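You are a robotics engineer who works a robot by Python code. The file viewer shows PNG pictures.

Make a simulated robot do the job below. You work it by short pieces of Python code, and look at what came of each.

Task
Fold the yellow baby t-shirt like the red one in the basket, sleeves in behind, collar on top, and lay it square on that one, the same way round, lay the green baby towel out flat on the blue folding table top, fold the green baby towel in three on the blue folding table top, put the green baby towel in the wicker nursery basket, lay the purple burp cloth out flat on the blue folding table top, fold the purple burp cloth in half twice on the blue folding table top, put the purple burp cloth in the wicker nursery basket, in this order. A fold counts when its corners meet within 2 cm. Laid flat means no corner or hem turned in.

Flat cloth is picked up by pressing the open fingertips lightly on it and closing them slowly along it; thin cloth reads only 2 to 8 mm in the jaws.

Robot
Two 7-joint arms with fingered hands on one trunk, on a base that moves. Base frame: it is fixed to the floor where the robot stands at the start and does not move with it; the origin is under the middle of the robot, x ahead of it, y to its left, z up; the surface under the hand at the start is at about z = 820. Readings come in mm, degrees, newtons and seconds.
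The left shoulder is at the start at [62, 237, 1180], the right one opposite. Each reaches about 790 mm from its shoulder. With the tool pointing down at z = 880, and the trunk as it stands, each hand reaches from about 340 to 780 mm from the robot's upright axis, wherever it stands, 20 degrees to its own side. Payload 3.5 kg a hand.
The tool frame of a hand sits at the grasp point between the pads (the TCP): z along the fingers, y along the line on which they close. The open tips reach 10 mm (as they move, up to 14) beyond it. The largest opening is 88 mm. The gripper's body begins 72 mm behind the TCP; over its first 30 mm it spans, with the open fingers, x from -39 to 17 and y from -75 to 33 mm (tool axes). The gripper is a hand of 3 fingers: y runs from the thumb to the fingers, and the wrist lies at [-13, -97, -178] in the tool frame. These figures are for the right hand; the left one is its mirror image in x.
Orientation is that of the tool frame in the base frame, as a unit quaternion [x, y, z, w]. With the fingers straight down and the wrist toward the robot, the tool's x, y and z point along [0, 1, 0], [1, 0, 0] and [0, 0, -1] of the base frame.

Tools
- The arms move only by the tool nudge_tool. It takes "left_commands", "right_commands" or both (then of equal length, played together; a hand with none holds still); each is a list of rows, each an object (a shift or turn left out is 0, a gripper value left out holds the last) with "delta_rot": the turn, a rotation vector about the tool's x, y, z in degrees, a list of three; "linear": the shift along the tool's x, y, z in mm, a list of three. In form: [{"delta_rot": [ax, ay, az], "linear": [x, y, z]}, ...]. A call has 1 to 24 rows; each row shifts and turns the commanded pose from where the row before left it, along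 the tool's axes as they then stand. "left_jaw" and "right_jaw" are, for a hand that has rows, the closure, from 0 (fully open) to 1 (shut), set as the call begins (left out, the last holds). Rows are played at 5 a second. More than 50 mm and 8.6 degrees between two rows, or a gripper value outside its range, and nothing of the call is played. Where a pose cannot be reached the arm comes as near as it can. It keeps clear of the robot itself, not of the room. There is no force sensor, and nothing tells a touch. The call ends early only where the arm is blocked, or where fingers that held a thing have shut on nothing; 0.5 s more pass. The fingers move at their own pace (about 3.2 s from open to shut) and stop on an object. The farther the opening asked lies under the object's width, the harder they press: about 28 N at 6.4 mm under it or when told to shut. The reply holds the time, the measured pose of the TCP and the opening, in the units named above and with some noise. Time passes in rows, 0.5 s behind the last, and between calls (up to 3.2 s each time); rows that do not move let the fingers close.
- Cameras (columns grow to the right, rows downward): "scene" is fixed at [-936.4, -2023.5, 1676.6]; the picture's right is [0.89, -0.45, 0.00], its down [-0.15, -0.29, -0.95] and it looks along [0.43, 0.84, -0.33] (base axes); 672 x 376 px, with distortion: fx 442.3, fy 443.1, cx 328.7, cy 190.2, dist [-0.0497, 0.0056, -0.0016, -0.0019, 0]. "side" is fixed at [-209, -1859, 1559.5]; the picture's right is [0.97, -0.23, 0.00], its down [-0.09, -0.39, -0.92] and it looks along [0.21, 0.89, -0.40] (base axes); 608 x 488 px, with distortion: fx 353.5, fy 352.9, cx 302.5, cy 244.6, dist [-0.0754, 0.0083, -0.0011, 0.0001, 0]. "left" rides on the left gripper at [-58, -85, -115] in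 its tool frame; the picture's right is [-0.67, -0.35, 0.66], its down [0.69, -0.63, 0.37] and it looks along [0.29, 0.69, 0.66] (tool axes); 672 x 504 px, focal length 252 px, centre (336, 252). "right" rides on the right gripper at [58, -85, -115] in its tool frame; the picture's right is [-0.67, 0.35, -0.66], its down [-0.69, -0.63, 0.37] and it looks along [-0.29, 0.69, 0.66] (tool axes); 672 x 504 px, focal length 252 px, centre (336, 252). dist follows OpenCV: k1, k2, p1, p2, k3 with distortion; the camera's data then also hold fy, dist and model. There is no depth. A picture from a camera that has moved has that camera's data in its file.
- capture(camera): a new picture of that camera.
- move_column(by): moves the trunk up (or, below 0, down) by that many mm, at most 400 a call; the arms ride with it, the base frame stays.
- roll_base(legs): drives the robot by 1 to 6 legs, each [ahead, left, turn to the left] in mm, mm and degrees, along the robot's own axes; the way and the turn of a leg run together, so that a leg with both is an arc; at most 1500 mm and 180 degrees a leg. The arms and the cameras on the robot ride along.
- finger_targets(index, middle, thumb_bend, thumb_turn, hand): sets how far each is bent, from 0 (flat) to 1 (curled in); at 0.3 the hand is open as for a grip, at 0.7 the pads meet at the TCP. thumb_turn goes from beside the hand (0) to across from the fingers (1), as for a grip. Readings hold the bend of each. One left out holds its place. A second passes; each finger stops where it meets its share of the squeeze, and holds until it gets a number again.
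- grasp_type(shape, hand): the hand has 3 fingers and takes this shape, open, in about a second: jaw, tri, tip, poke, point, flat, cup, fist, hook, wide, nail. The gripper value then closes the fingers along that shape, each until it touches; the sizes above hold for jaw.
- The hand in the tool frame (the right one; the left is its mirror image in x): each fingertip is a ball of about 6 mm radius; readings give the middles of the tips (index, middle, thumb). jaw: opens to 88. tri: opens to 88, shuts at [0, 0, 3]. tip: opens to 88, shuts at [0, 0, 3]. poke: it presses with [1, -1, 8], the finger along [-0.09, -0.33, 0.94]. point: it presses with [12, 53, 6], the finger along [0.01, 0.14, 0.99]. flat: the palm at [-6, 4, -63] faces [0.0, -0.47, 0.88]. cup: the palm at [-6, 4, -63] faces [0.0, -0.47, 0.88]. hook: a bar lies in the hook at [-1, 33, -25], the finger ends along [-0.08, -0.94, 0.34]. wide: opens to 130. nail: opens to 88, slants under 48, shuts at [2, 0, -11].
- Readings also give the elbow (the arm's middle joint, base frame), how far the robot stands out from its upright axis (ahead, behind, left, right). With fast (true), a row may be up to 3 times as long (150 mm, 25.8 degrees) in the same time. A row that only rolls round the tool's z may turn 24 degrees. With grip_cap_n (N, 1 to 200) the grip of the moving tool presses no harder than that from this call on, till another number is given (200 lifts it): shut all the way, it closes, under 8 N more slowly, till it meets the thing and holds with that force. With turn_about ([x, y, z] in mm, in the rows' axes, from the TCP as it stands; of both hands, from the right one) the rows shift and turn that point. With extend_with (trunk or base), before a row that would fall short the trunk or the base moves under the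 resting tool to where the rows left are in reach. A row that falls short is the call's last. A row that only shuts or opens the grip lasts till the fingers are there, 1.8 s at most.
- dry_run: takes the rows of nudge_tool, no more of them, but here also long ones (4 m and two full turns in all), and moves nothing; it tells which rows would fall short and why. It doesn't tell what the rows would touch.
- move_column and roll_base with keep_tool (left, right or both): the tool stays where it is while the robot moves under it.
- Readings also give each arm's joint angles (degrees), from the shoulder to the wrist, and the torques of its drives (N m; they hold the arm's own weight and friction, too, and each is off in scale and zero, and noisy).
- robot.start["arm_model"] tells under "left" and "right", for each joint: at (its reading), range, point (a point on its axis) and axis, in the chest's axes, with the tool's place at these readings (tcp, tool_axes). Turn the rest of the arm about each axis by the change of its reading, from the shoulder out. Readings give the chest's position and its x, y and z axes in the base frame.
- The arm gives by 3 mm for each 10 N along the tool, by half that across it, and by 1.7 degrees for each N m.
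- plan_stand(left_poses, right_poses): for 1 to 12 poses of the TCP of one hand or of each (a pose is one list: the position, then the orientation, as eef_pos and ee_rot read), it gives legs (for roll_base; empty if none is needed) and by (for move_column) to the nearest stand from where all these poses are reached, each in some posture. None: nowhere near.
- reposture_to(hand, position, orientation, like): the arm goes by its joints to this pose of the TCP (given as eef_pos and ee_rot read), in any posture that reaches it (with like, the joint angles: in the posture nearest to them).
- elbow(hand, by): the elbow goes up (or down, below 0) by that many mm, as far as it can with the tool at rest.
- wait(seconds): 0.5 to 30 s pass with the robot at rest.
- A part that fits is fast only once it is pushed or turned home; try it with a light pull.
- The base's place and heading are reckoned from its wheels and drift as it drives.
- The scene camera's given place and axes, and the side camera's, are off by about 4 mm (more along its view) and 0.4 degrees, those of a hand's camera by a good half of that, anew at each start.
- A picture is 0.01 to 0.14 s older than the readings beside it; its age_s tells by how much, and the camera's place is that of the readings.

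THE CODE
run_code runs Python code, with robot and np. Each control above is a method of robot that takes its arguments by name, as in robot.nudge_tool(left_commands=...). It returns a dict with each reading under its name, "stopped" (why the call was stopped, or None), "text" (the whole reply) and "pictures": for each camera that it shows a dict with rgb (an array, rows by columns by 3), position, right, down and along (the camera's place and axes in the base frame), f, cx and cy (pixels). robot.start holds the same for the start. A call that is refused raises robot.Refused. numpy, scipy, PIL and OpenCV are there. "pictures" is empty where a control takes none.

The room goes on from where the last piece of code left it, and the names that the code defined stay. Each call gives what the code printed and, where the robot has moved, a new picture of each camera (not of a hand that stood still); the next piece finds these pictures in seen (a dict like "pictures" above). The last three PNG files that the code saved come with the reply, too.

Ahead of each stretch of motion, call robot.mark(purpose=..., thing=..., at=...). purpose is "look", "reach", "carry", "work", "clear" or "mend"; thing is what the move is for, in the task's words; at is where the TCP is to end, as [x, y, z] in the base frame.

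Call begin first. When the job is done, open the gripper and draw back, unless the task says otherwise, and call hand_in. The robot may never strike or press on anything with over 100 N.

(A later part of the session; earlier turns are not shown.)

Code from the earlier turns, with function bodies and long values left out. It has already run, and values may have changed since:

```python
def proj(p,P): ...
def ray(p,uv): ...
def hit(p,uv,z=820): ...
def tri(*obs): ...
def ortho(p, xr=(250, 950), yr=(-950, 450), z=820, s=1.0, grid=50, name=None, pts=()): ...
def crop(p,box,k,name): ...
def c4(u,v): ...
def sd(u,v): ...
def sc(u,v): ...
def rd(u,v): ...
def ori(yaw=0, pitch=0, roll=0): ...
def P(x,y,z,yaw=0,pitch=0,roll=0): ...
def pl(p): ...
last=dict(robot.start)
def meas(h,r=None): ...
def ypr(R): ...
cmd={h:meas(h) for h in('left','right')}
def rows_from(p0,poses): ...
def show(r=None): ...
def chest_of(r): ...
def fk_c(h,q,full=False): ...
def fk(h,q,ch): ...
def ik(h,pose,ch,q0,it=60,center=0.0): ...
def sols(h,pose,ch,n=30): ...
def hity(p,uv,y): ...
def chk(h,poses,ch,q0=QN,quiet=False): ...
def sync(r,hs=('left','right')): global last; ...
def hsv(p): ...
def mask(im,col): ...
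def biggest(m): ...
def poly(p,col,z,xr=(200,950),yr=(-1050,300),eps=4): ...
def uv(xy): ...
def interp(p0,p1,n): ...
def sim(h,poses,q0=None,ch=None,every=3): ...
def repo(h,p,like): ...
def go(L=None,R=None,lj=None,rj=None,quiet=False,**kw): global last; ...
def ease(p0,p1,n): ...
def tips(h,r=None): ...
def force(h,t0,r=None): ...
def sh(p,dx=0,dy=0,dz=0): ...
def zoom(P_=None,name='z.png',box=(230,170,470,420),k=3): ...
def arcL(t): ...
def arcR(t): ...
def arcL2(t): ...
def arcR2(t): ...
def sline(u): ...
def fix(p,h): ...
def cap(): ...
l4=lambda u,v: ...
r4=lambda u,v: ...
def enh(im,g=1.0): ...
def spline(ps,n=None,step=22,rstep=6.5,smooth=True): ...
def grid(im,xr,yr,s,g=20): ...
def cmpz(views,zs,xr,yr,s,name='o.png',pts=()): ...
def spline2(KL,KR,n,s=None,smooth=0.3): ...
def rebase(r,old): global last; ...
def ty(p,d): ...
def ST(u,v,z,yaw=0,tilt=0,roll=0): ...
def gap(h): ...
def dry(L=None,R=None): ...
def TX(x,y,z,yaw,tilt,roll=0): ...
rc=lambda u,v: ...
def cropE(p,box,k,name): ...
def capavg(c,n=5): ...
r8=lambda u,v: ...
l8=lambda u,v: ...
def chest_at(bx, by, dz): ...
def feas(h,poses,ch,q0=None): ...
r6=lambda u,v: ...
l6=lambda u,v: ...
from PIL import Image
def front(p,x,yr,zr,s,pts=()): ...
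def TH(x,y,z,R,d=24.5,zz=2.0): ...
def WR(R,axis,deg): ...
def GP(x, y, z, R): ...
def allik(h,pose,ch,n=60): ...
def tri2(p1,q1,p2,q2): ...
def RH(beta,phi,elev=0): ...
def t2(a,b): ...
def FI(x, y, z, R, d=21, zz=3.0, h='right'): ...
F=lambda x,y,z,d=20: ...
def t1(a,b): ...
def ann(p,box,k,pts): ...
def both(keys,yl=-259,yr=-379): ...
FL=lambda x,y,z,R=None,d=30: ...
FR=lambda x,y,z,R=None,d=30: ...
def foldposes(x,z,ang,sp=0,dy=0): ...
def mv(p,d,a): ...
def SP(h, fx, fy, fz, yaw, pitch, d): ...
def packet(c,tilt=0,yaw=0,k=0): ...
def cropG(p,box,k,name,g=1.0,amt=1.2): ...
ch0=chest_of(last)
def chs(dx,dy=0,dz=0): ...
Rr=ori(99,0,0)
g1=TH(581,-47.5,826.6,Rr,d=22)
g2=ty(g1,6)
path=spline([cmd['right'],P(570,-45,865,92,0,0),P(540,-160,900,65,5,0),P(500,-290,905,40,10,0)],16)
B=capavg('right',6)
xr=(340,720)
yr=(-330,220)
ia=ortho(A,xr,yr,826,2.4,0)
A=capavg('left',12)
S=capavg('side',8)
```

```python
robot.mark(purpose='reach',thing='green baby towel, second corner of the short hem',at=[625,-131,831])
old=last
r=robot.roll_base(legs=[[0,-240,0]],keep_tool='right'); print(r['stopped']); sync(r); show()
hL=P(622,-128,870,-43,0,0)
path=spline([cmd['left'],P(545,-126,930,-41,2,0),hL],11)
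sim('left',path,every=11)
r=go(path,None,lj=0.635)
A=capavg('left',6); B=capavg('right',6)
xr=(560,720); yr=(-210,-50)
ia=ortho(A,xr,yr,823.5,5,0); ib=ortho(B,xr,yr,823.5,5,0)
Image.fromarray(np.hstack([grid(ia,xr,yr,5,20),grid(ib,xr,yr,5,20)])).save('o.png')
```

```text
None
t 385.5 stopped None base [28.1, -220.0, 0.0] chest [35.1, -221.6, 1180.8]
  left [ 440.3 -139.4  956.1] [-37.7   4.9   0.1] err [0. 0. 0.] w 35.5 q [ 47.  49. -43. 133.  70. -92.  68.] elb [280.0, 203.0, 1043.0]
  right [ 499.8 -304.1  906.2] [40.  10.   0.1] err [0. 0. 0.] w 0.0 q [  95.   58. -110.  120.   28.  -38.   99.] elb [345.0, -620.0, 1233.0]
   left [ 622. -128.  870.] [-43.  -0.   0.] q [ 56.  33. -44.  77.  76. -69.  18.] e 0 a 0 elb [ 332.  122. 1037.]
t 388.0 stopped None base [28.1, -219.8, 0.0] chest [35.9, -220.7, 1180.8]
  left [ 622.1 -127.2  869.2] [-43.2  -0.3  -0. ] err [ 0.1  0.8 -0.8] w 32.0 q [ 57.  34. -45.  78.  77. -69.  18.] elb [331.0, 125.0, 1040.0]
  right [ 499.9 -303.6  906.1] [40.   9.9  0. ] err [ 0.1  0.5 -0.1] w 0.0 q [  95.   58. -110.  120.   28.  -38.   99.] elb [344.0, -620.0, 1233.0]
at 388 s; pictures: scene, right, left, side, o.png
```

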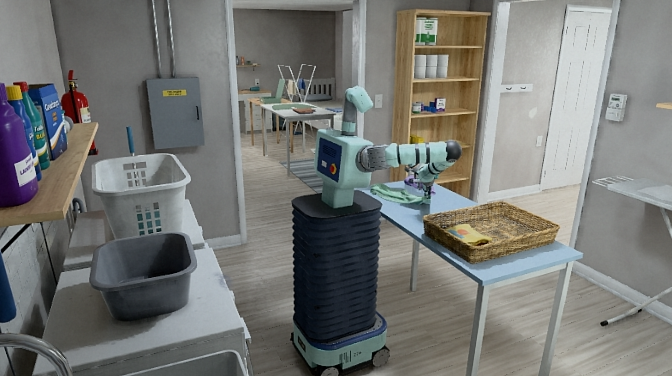

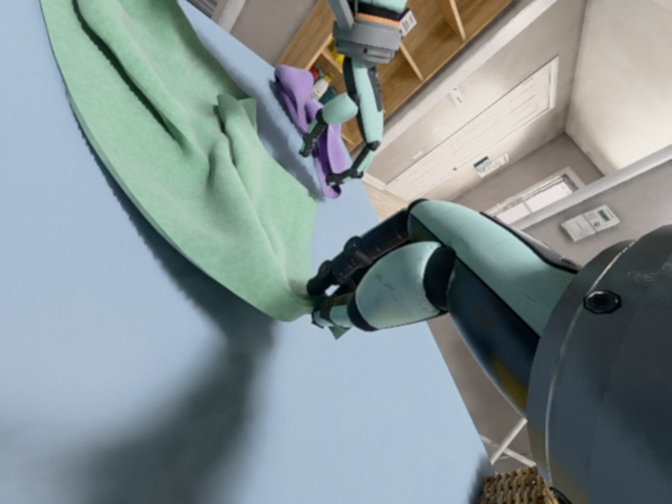

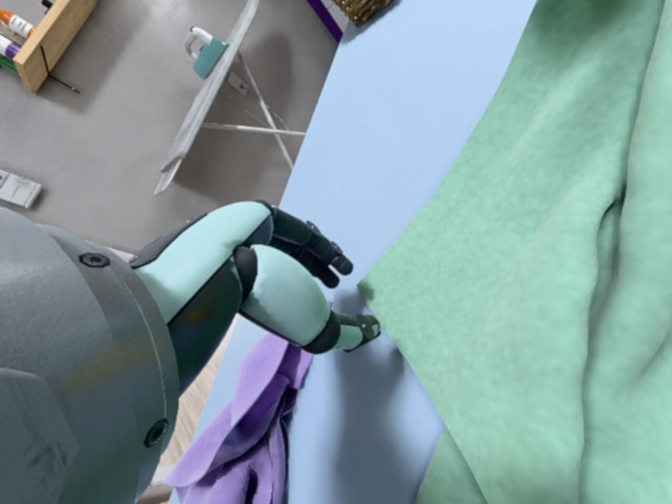

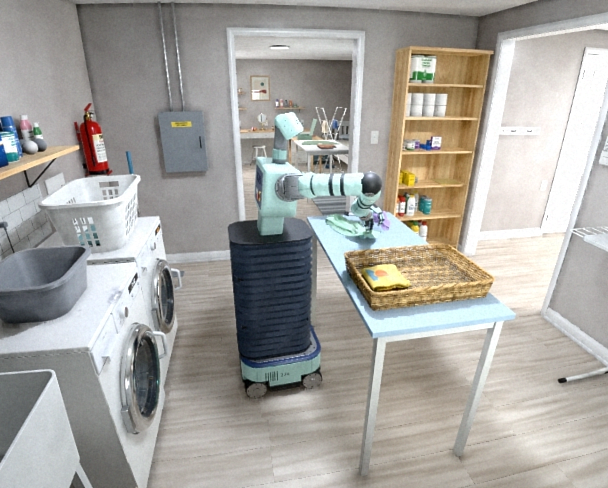

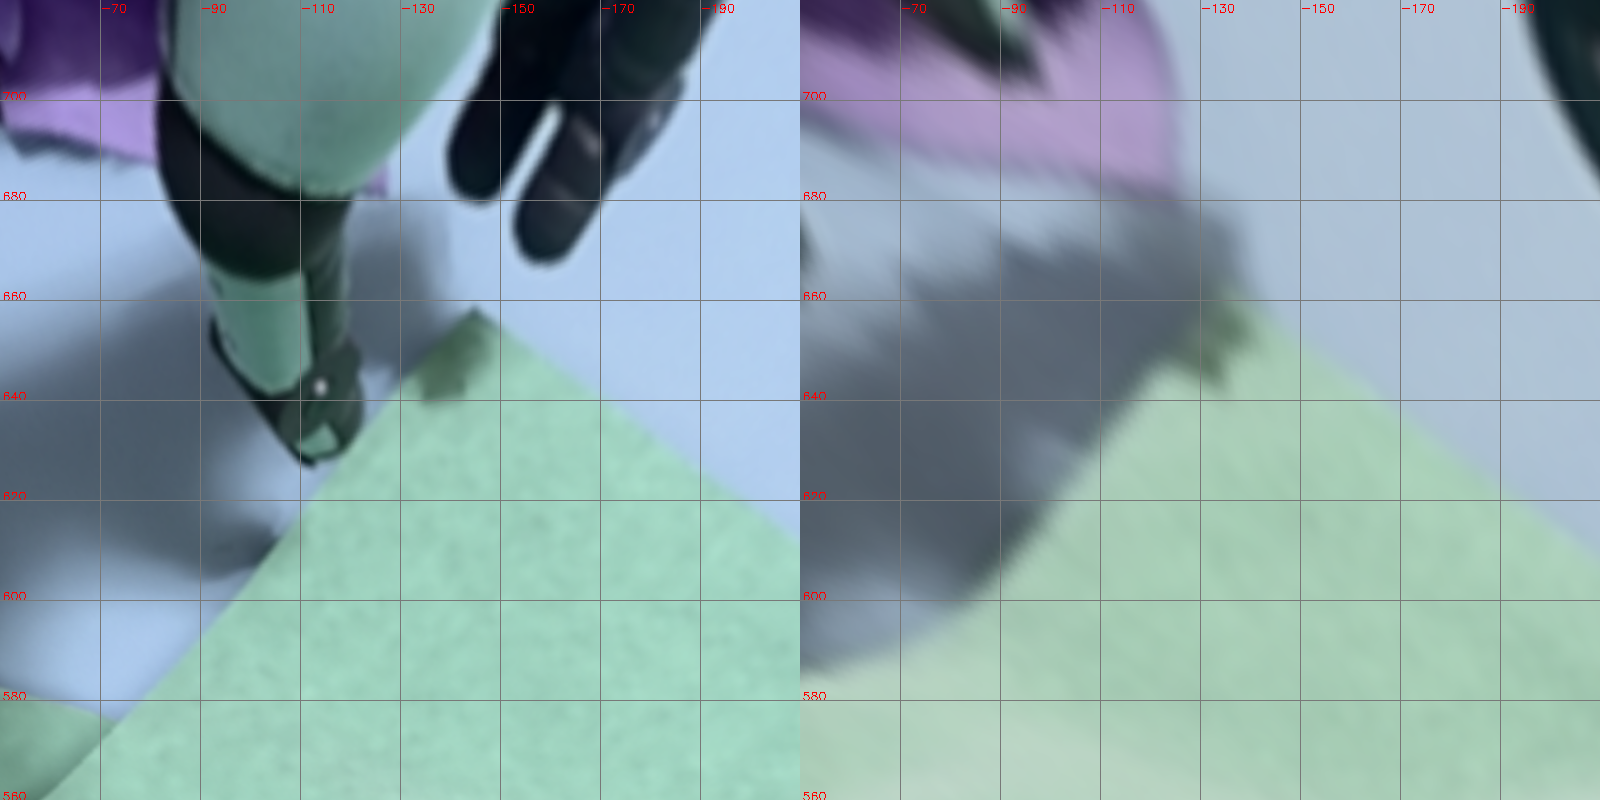

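```python
Rl=ori(-35,0,0)
g1=FI(642,-158.7,828.0,Rl,d=21.7,h='left'); print(g1[0])
r=go(spline([cmd['left'],g1],6),None,quiet=True)
print(tips('left').round(1), meas('left',last)[0]-g1[0])
g2=sh(ty(g1,-6),0,0,0.7)
r=go(interp(g1,g2,6)+[g2]*3,None,lj=1.0,grip_cap_n=14)
print(gap('left'),tips('left').round(1))
A=capavg('left',4); B=capavg('right',4)
cropG(A,(260,180,500,400),5,'a.png'); cropG(B,(260,130,380,240),8,'b.png')
```

```text
[ 623.1 -147.9  831. ]
[[ 637.8 -163.   829.8]
 [ 646.1 -152.4  829.8]
 [ 603.8 -133.6  831.2]] [-0.2  1.1  1.7]
t 391.7 stopped None base [28.1, -219.8, 0.0] chest [34.6, -220.7, 1180.9]
  left [ 618.1 -144.   834.1] [-35.2   0.    0.3] err [-0.1  0.5  2.4] w 0.0 q [ 54.  30. -47.  77.  64. -66.  30.] elb [324.0, 108.0, 1019.0]
  right [ 499.3 -303.5  906.3] [40.   9.9  0. ] err [-0.5  0.6  0.1] w 0.0 q [  95.   58. -110.  120.   28.  -38.   99.] elb [345.0, -620.0, 1233.0]
11.2 [[ 618.3 -149.1  830.1]
 [ 624.5 -137.1  829.3]
 [ 611.  -138.5  831. ]]
at 392 s; pictures: scene, left, side, a.png, b.png
```

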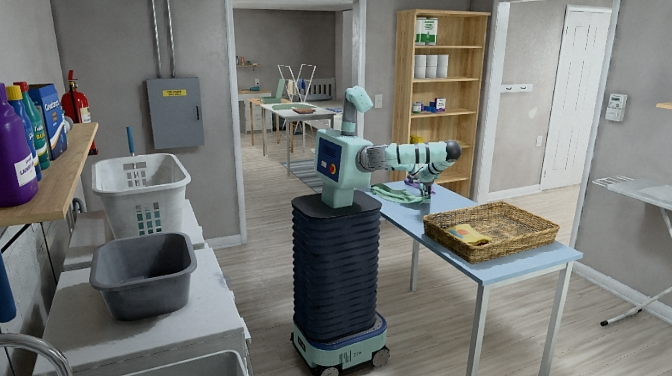

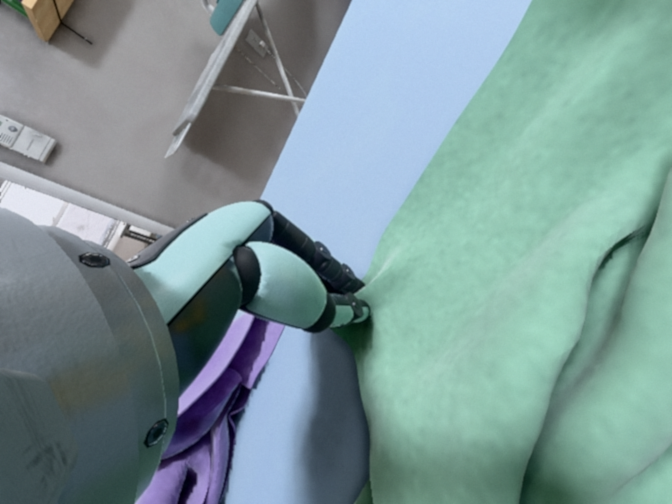

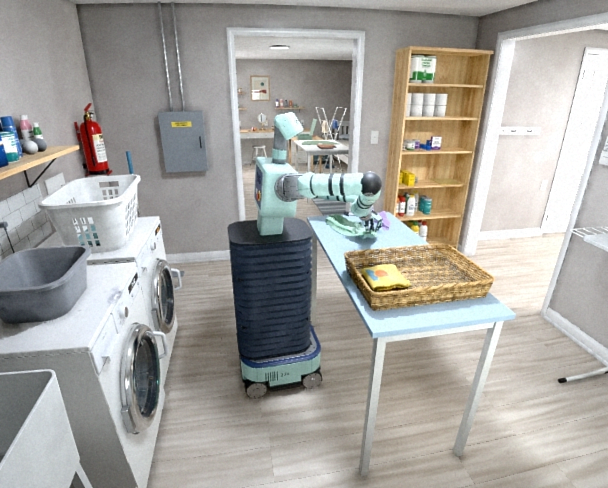

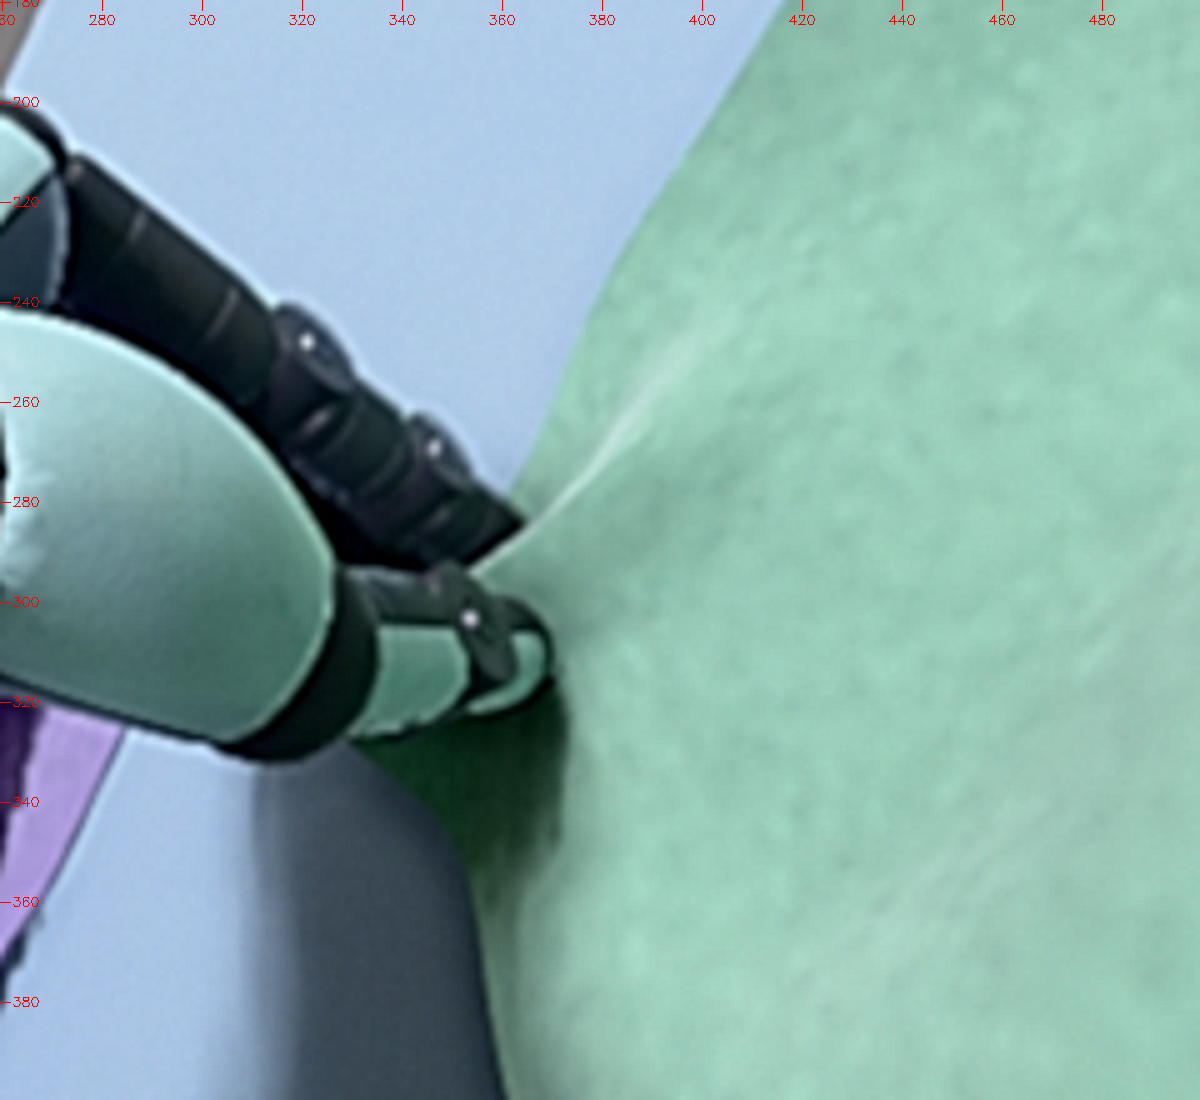

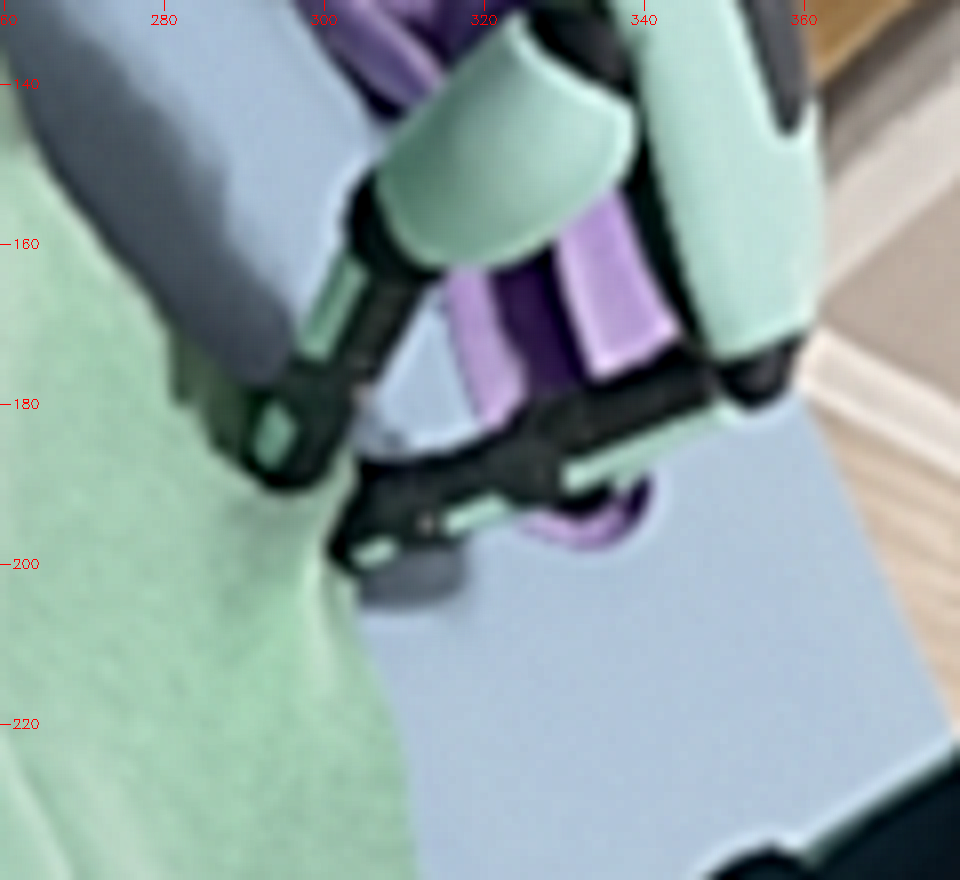

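```python
robot.mark(purpose='work',thing='green baby towel, lift it by two corners to hang open',at=[420,-170,1285])
KL=[cmd['left'],P(610,-146,875,-33,2,0),P(550,-150,950,-25,10,0),P(490,-160,1030,-15,20,0)]
KR=[cmd['right'],P(494,-318,925,42,11,0),P(478,-352,975,46,15,0),P(465,-374,1035,50,20,0)]
L1,R1=spline2(KL,KR,14)
print([round(np.linalg.norm(a[0]-b[0])) for a,b in zip(L1,R1)])
sim('left',L1,every=14); sim('right',R1,every=14)
r=go(L1,R1)
print(gap('left'),gap('right'))
A=capavg('left',4); B=capavg('right',4); S=capavg('side',4)
cropG(S,(290,150,410,270),8,'s.png')
```

```text
[212, 213, 213, 214, 215, 215, 215, 216, 216, 216, 216, 216, 216, 216]
   left [ 490. -160. 1030.] [-15.  20.   0.] q [  51.   34.  -40.  132.   56. -117.   94.] e 0 a 0 elb [ 313.  138. 1020.]
   right [ 465. -374. 1035.] [50. 20.  0.] q [ 116.   87. -124.  132.   26.  -10.   79.] e 0 a 0 elb [ 228. -698. 1312.]
t 395.1 stopped None base [28.1, -219.8, 0.0] chest [34.4, -221.3, 1180.9]
  left [ 490.2 -159.8 1030.1] [-14.9  19.9  -0.2] err [0.2 0.2 0.1] w 0.0 q [  51.   34.  -39.  133.   57. -117.   94.] elb [311.0, 137.0, 1019.0]
  right [ 464.7 -373.2 1034.8] [49.9 19.8  0.2] err [-0.3  0.8 -0.2] w 0.0 q [ 116.   87. -123.  133.   30.  -11.   76.] elb [228.0, -700.0, 1311.0]
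11.9 12.6
at 395 s; pictures: scene, right, left, side, s.png
```

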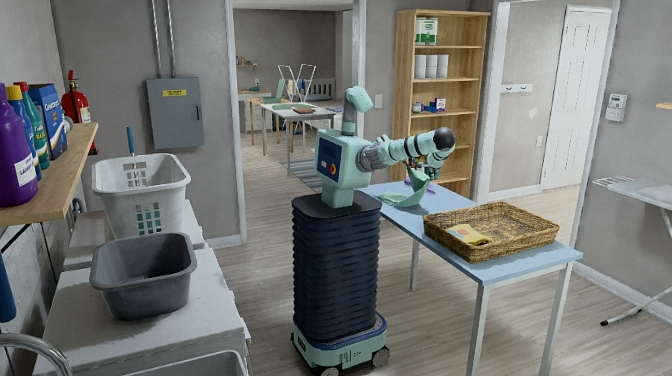

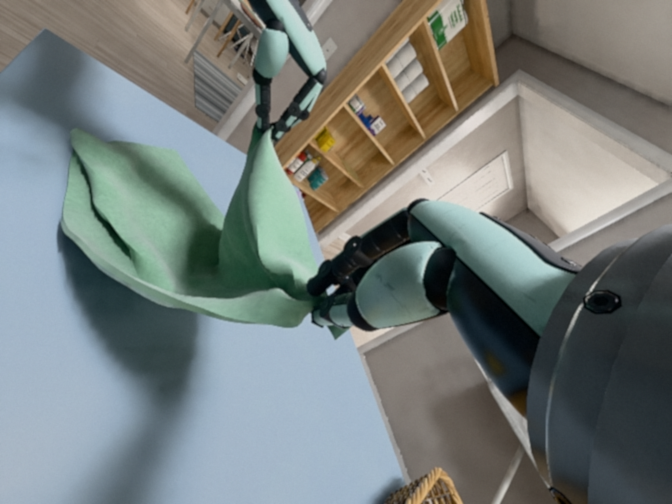

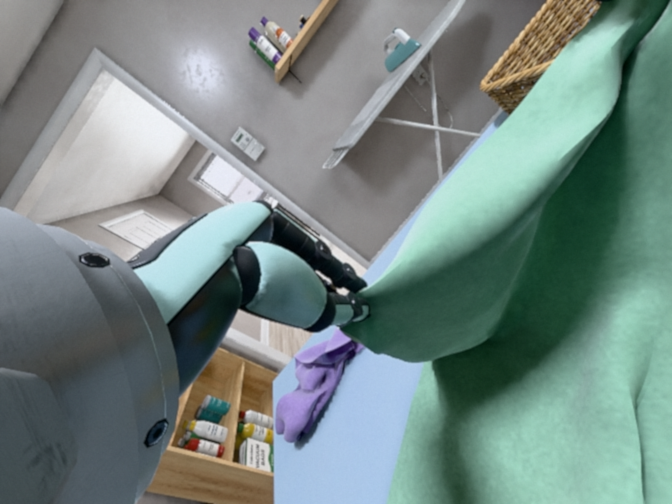

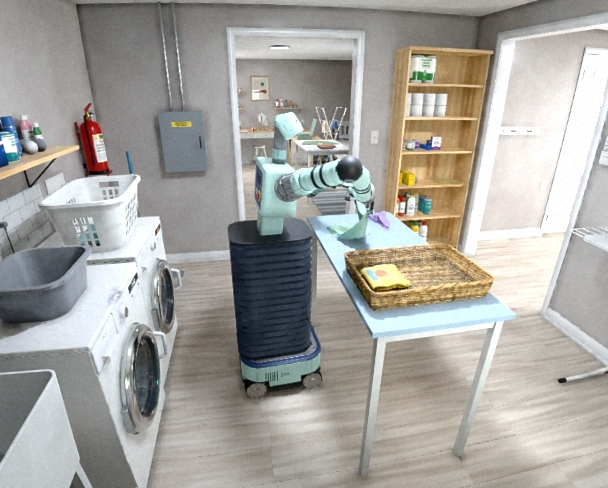

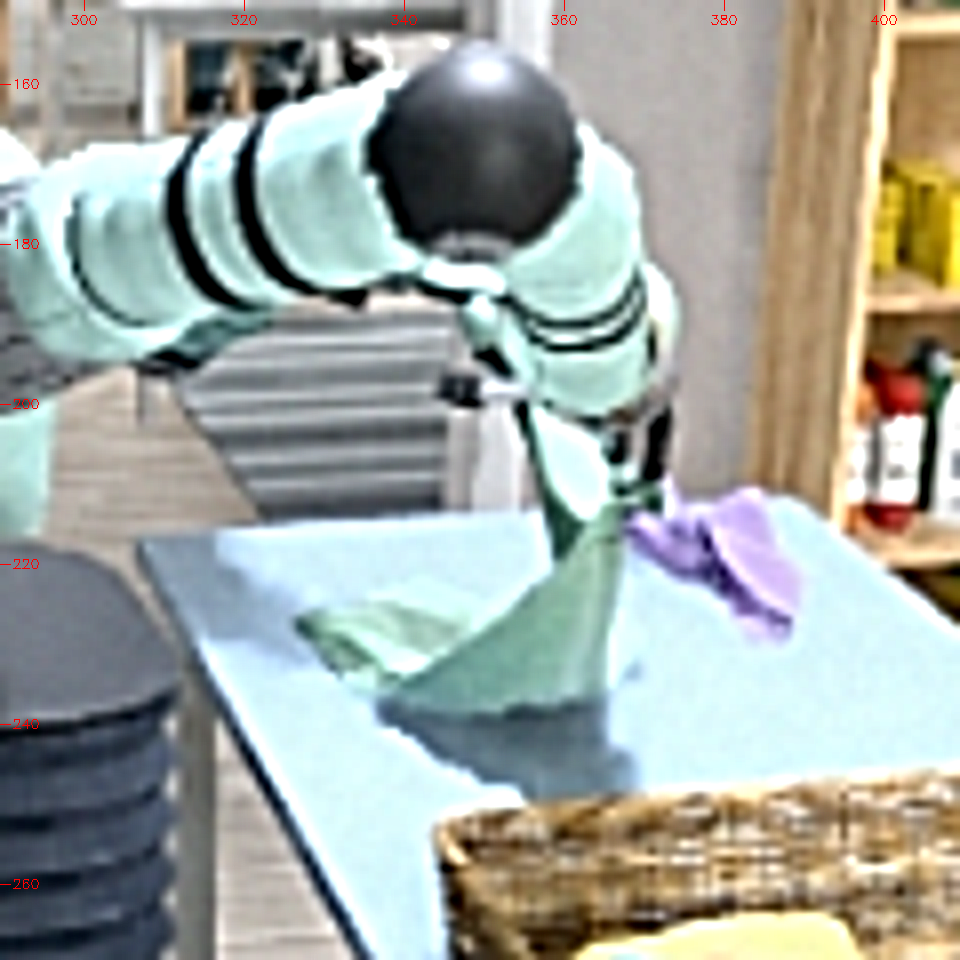

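```python
print(last['trunk travel left (down, up)'])
KL=[cmd['left'],P(470,-135,1150,-12,24,0),P(455,-112,1285,-10,28,0)]
KR=[cmd['right'],P(460,-360,1152,50,24,0),P(455,-342,1285,50,28,0)]
L1,R1=spline2(KL,KR,14)
print([round(np.linalg.norm(a[0]-b[0])) for a,b in zip(L1,R1)])
sim('left',L1,every=5); sim('right',R1,every=5); dry(L1,R1)
```

```text
[-257.0, 198.0]
[217, 218, 220, 221, 223, 224, 226, 227, 228, 228, 229, 230, 230, 230]
   left [ 475.  -141.8 1115.2] [-12.9  22.8   0. ] q [  60.   35.  -31.  138.   78. -138.  107.] e 0 a 0 elb [ 342.  130. 1063.]
   left [ 461.6 -122.8 1218.1] [-11.  26.   0.] q [  78.   45.  -26.  136.  104. -147.  123.] e 0 a 0 elb [ 363.  149. 1171.]
   left [ 455. -112. 1285.] [-10.  28.  -0.] q [  89.   50.  -24.  131.  114. -147.  124.] e 0 a 0 elb [ 357.  157. 1233.]
   right [ 461.4 -364.2 1118. ] [50.  22.8 -0. ] q [ 148.   85. -145.  133.   42.   -3.   71.] e 0 a 0 elb [ 194. -680. 1375.]
   right [ 457.4 -351.2 1219. ] [50. 26.  0.] q [ 154.   91. -131.  129.  121.  -20.   11.] e 0 a 0 elb [ 166. -694. 1371.]
   right [ 455. -342. 1285.] [50. 28. -0.] q [ 157.   90. -124.  123.  133.  -28.   10.] e 0 a 0 elb [ 160. -689. 1381.]
every row is in reach
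left fingertips at the last pose, as now bent (base frame): [[458.0, -118.0, 1283.0], [459.0, -101.0, 1282.0], [447.0, -110.0, 1277.0]]
right fingertips at the last pose, as now bent (base frame): [[451.0, -332.0, 1284.0], [466.0, -340.0, 1283.0], [454.0, -347.0, 1278.0]]
at 395 s; pictures: scene, side
```

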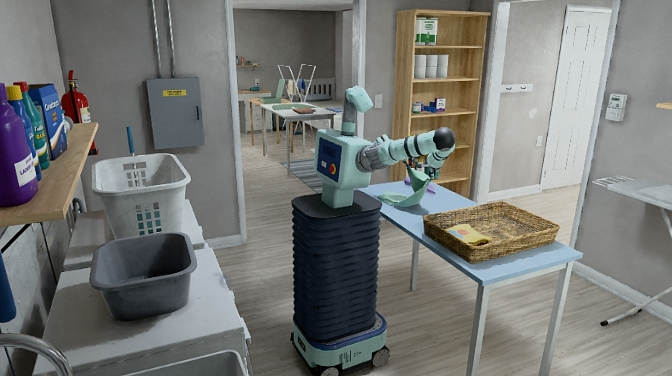

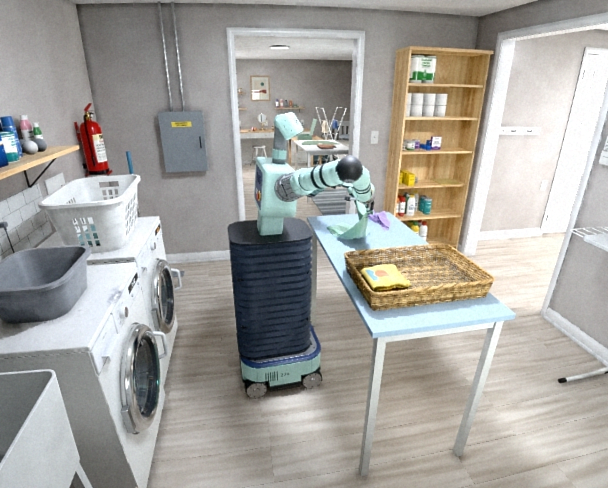

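```python
def trace(p,uvs):
    return [ (p['position'], (lambda d:d/np.linalg.norm(d))(hit(p,np.array(uv,float),0.0 if False else 820)-np.array(p['position']))) for uv in uvs]
def ray(p,uv):
    d=np.array(p['along'])+np.array(p['right'])*(uv[0]-p['cx'])/p['f']+np.array(p['down'])*(uv[1]-p['cy'])/p['f']
    return np.array(p['position'],float),d/np.linalg.norm(d)
def curve3(pa,ua,pb,ub,n=200):
    # for each point of polyline ua in pa, the best match on polyline ub in pb
    ub=np.array(ub,float); s=np.r_[0,np.cumsum(np.linalg.norm(np.diff(ub,axis=0),axis=1))]; t=np.linspace(0,s[-1],n)
    Q=np.c_[np.interp(t,s,ub[:,0]),np.interp(t,s,ub[:,1])]; out=[]
    for a in ua:
        rs=[tri((pa,np.array(a,float)),(pb,q)) for q in Q]; k=int(np.argmin([r[1][0] for r in rs])); out.append(rs[k][0])
    return np.array(out)
cropG(B,(200,100,360,350),4,'b.png'); 
Image.fromarray(A['rgb']).resize((1344,1008),Image.LANCZOS).save('a.png')
```

```text
at 395 s; pictures: b.png, a.png
```

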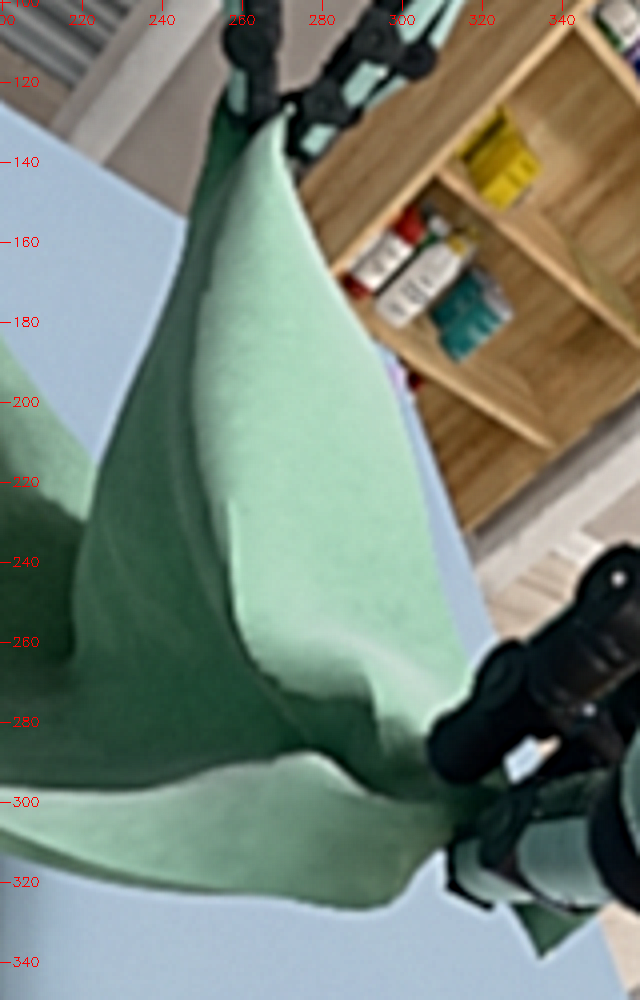

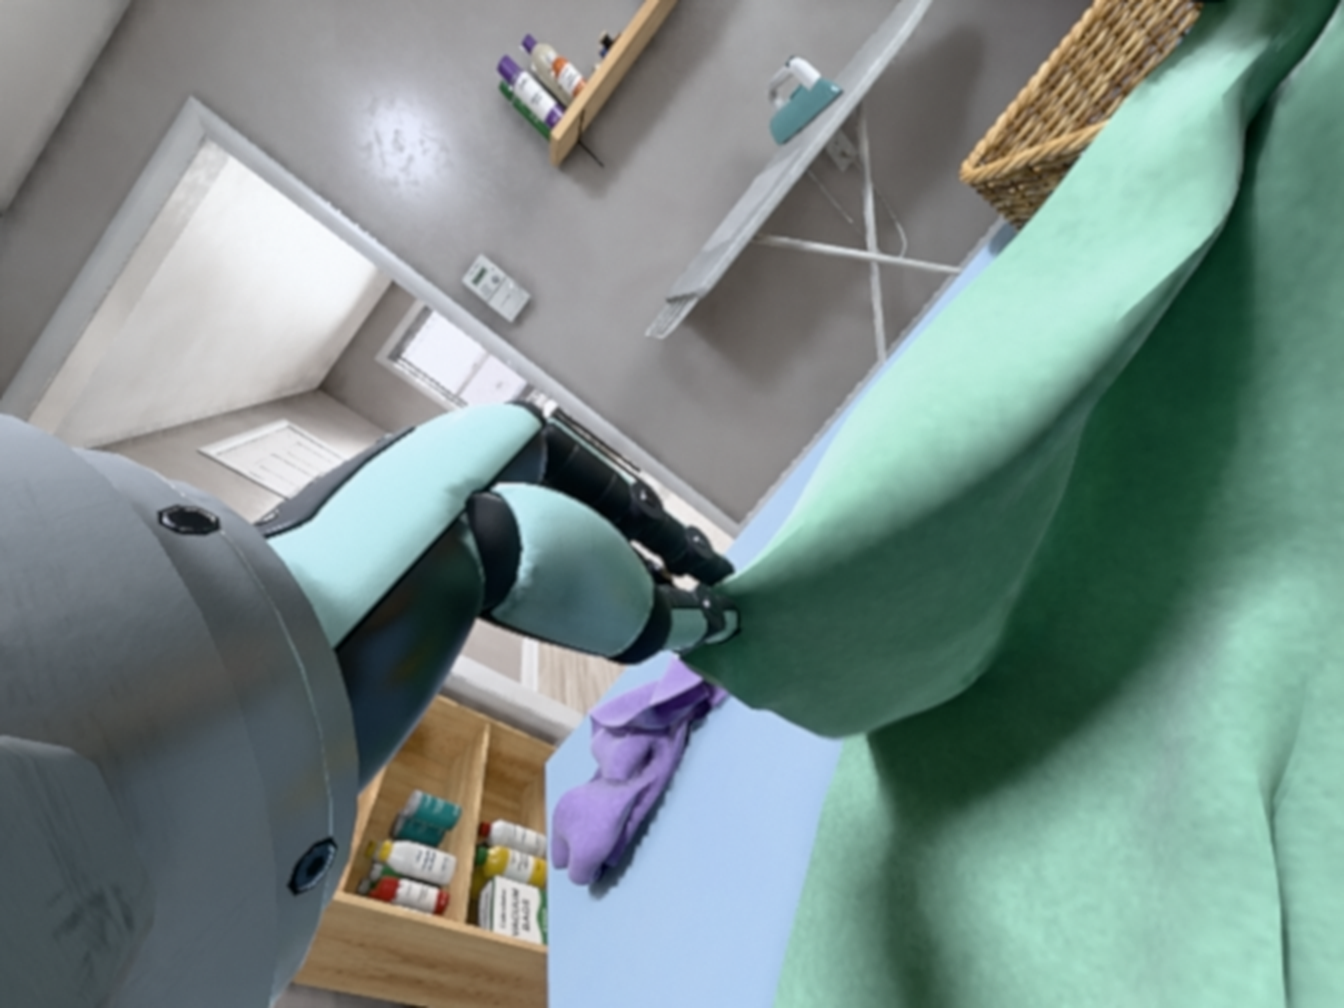

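```python
KL=[cmd['left'],P(478,-128,1090,-10,22,0)]
KR=[cmd['right'],P(472,-350,1090,50,22,0)]
L1,R1=spline2(KL,KR,6)
sim('left',L1,every=6); sim('right',R1,every=6)
r=go(L1,R1,quiet=True)
old=last
r=robot.move_column(by=190); print(r['stopped']); rebase(r,old); show()
print(gap('left'),gap('right'))
A=capavg('left',4); B=capavg('right',4); S=capavg('side',4); C=capavg('scene',4)
cropG(S,(290,120,410,270),7,'s.png'); cropG(C,(340,110,470,240),7,'c.png')
```

```text
left [ 478. -128. 1090.] [-10.  22.  -0.] q [  55.   36.  -32.  138.   73. -136.  106.] e 0 a 0 elb [ 327.  140. 1044.]
   right [ 472. -350. 1090.] [50. 22.  0.] q [ 131.   84. -129.  132.   39.   -9.   75.] e 0 a 0 elb [ 225. -682. 1348.]
None
t 399.8 stopped None base [28.1, -219.8, 0.0] chest [3.1, -221.3, 1372.4]
  left [ 478.3 -127.5 1278.6] [-9.8 22.1 -0.1] err [-0.1  1.2 -0.5] w 0.0 q [  53.   40.  -37.  133.   67. -121.  100.] elb [295.0, 160.0, 1265.0]
  right [ 472.7 -349.5 1278.8] [49.8 21.9  0. ] err [0.1 0.9 0.3] w 0.0 q [ 114.   80. -118.  125.   60.   -9.   53.] elb [213.0, -679.0, 1528.0]
11.9 12.6
at 400 s; pictures: scene, right, left, side, s.png, c.png
```

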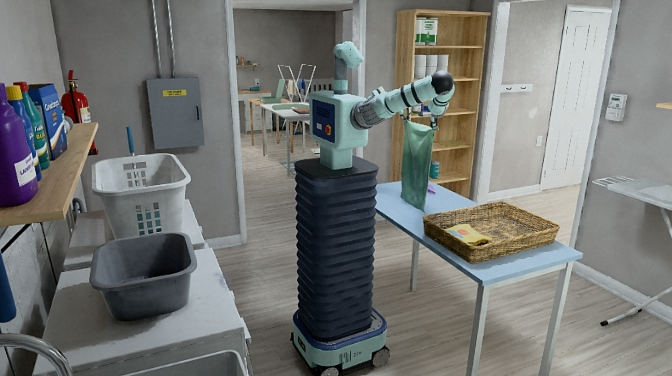

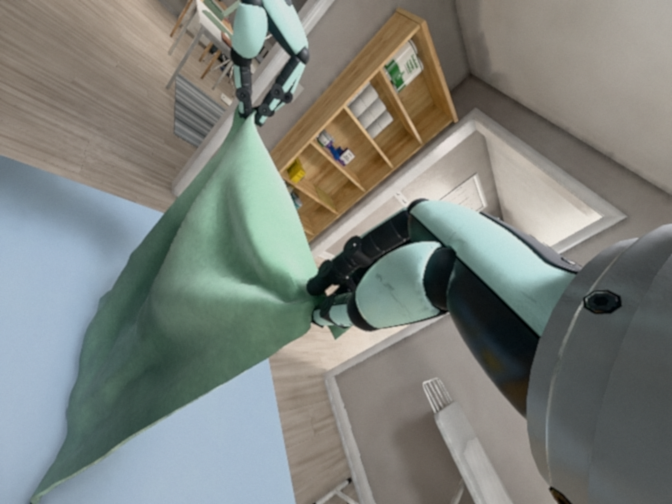

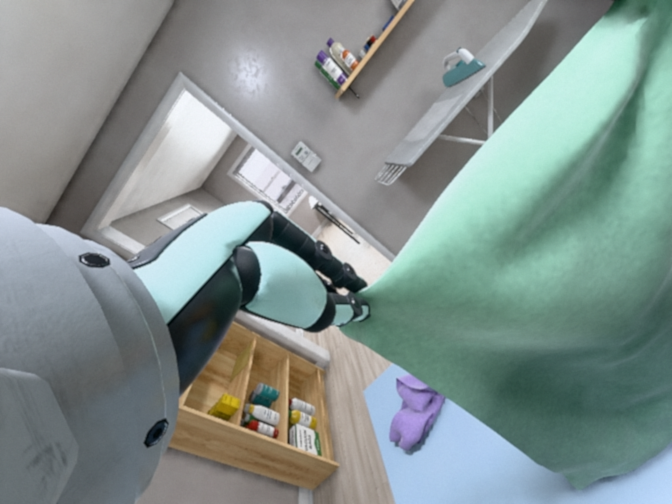

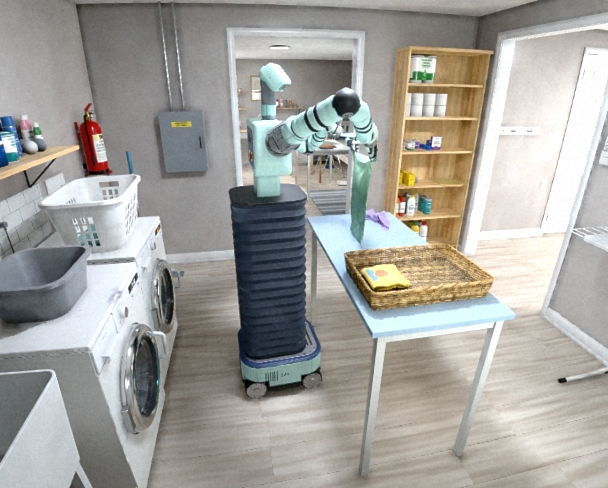

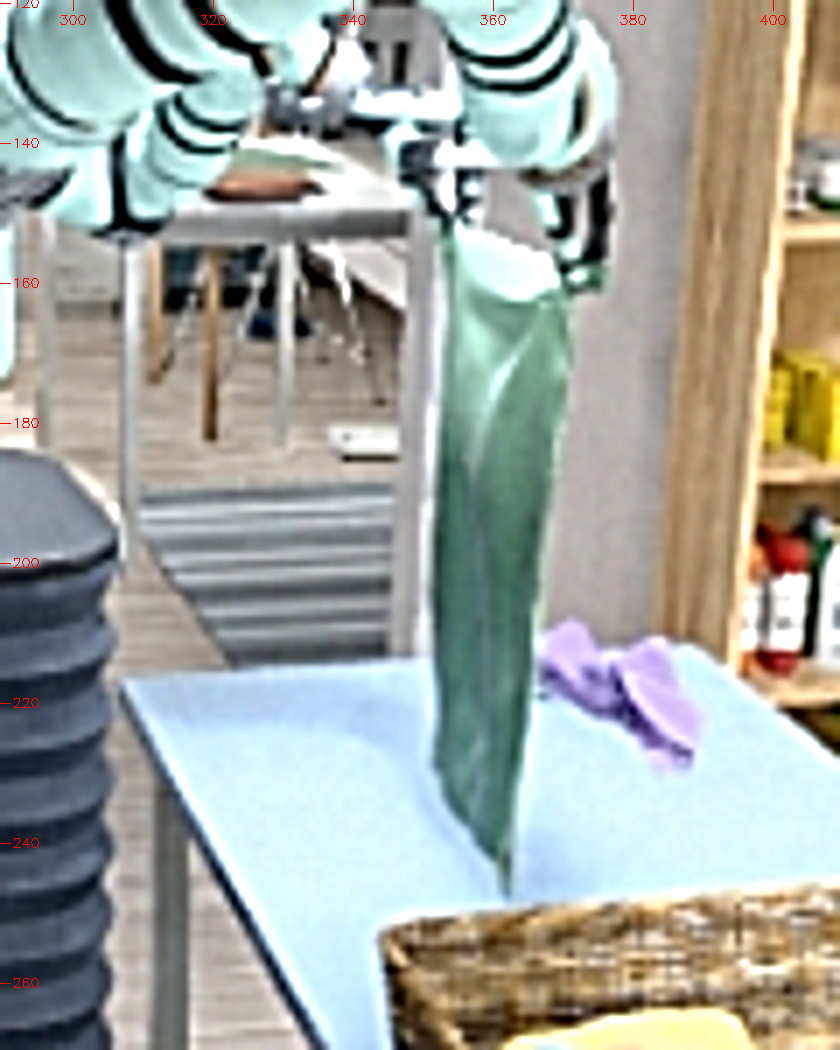

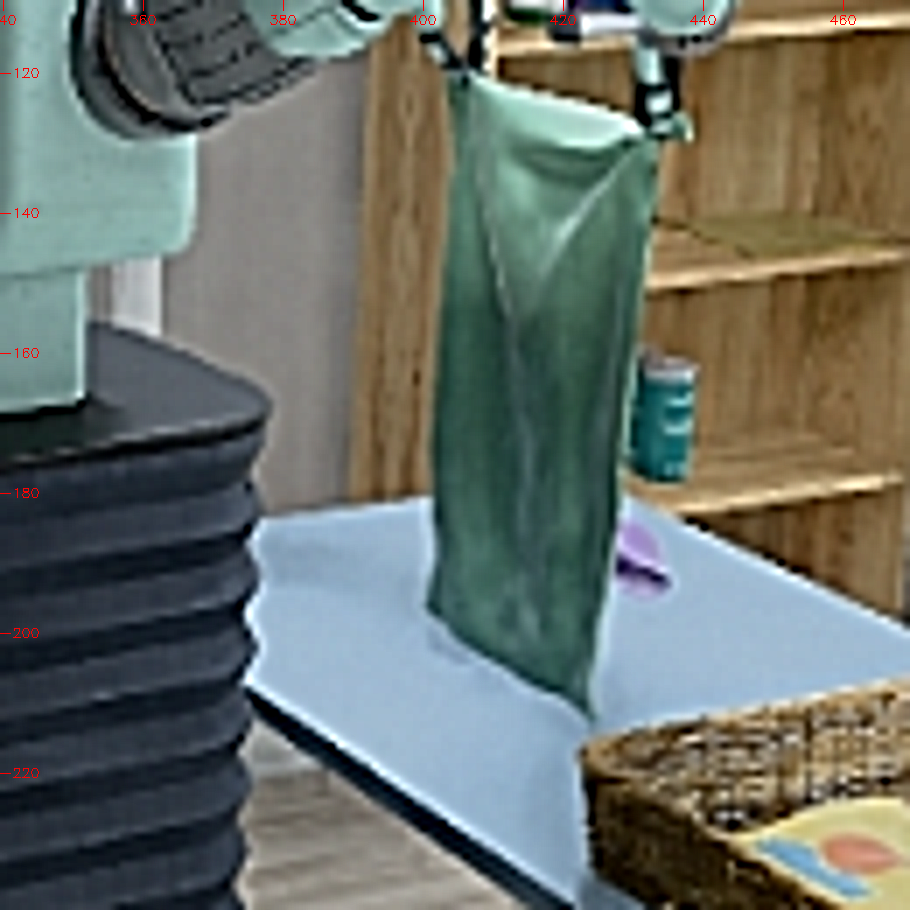

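```python
print('BR',tri((B,np.array([32.,502])),(C,np.array([424.3,212.5])),(S,np.array([362.,248]))))
print('BL',tri((A,np.array([578.,488])),(C,np.array([400.6,197])),(S,np.array([351.5,229]))))
print('BL2',t1((578,488),(82,345)))
print('BR',tri((B,np.array([32.,502])),(C,np.array([424.3,212.5]))))
ch0=chest_of(last); print(ch0)
for bx,dz in((50,0),(50,-72),(70,0)):
    ch=chest_at(bx,-350,dz)
    for h,p,q0 in(('left',P(725,-240,835,-5,0,0),[54,30,-47,77,64,-66,30]),('right',P(725,-462,835,50,5,0),[95,58,-110,100,28,-10,99]),('right',P(725,-462,835,35,0,0),[95,58,-110,100,28,-10,99])):
        q,e,a,el=ik(h,p,ch,np.array(q0,float),80,0); print(bx,dz,h,ypr(p[1]),q.round(0),round(e),round(a))
```

```text
Traceback (most recent call last):
  File "code172", line 1, in <module>
    print('BR',tri((B,np.array([32.,502])),(C,np.array([424.3,212.5])),(S,np.array([362.,248]))))
               ~~~^^^^^^^^^^^^^^^^^^^^^^^^^^^^^^^^^^^^^^^^^^^^^^^^^^^^^^^^^^^^^^^^^^^^^^^^^^^^^^
  File "code2", line 27, in tri
    d=ray(p,uv);M=np.eye(3)-np.outer(d,d);A+=M;b+=M@p['position']
                  ~~~~~~~~~^~~~~~~~~~~~~~
ValueError: operands could not be broadcast together with shapes (3,3) (6,6)
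at 400 s; pictures: none, as the robot has not moved
```

```python
import linecache,re
src=''.join(linecache.getlines('code2'))
m=re.search(r'def ray\(.*?(?=\ndef )',src,re.S); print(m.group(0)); exec(m.group(0),globals())
print('BR',tri((B,np.array([32.,502])),(C,np.array([424.3,212.5])),(S,np.array([362.,248]))))
print('BL',tri((A,np.array([578.,488])),(C,np.array([400.6,197])),(S,np.array([351.5,229]))))
print('BL2',t1((578,488),(82,345)))
ch0=chest_of(last); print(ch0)
for bx,dz in((50,0),(50,-72),(70,0)):
    ch=chest_at(bx,-350,dz)
    for h,p,q0 in(('left',P(725,-240,835,-5,0,0),[54,30,-47,77,64,-66,30]),('right',P(725,-462,835,50,5,0),[95,58,-110,100,28,-10,99]),('right',P(725,-462,835,35,0,0),[95,58,-110,100,28,-10,99])):
        q,e,a,el=ik(h,p,ch,np.array(q0,float),80,0); print(bx,dz,h,ypr(p[1]),q.round(0),round(e),round(a))
```

```text
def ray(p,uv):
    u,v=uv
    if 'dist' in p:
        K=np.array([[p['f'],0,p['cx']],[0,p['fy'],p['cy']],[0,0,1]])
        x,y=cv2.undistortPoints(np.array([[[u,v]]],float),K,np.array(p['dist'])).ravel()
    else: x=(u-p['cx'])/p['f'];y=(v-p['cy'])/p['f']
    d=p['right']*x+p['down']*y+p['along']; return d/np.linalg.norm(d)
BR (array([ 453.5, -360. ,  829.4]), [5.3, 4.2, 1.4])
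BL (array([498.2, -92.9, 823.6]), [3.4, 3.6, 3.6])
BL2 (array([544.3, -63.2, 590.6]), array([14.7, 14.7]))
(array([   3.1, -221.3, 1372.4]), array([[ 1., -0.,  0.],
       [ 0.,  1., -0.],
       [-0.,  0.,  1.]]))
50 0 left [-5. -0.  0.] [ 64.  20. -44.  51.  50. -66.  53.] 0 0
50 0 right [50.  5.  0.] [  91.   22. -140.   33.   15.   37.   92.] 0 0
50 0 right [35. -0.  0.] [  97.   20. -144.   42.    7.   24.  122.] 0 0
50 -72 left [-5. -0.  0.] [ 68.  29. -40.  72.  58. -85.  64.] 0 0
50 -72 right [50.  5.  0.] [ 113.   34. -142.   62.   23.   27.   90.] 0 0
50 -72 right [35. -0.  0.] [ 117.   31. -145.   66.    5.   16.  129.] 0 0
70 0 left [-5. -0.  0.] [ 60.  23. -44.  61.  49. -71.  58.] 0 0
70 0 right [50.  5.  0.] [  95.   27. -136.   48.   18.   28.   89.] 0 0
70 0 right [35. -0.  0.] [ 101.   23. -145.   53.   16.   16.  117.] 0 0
at 400 s; pictures: none, as the robot has not moved
```

```python
robot.mark(purpose='work',thing='green baby towel, draw it over the table edge to lie flat',at=[745,-211,835])
r=go(interp(cmd['left'],sh(cmd['left'],-6,0,15),3),interp(cmd['right'],sh(cmd['right'],-3,0,15),3),quiet=True)
old=last
r=robot.roll_base(legs=[[-225,-80,0]]); print(r['stopped']); rebase(r,old); show()
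S=capavg('side',2); C=capavg('scene',2)
cropG(S,(250,120,410,290),6,'s.png'); cropG(C,(320,110,470,260),6,'c.png')
```

```text
None
t 404.1 stopped None base [-201.8, -304.2, -0.0] chest [-230.8, -307.5, 1372.2]
  left [ 238.7 -213.9 1296.4] [-10.   22.1   0.1] err [-0.3  1.6  0.8] w 0.0 q [  56.   40.  -36.  134.   72. -125.  103.] elb [72.0, 73.0, 1277.0]
  right [ 234.6 -435.3 1296. ] [49.9 22.  -0.1] err [-1.8  1.6  0.9] w 0.0 q [ 122.   80. -124.  126.   64.   -8.   51.] elb [-26.0, -760.0, 1546.0]
at 404 s; pictures: scene, right, left, side, s.png, c.png
```

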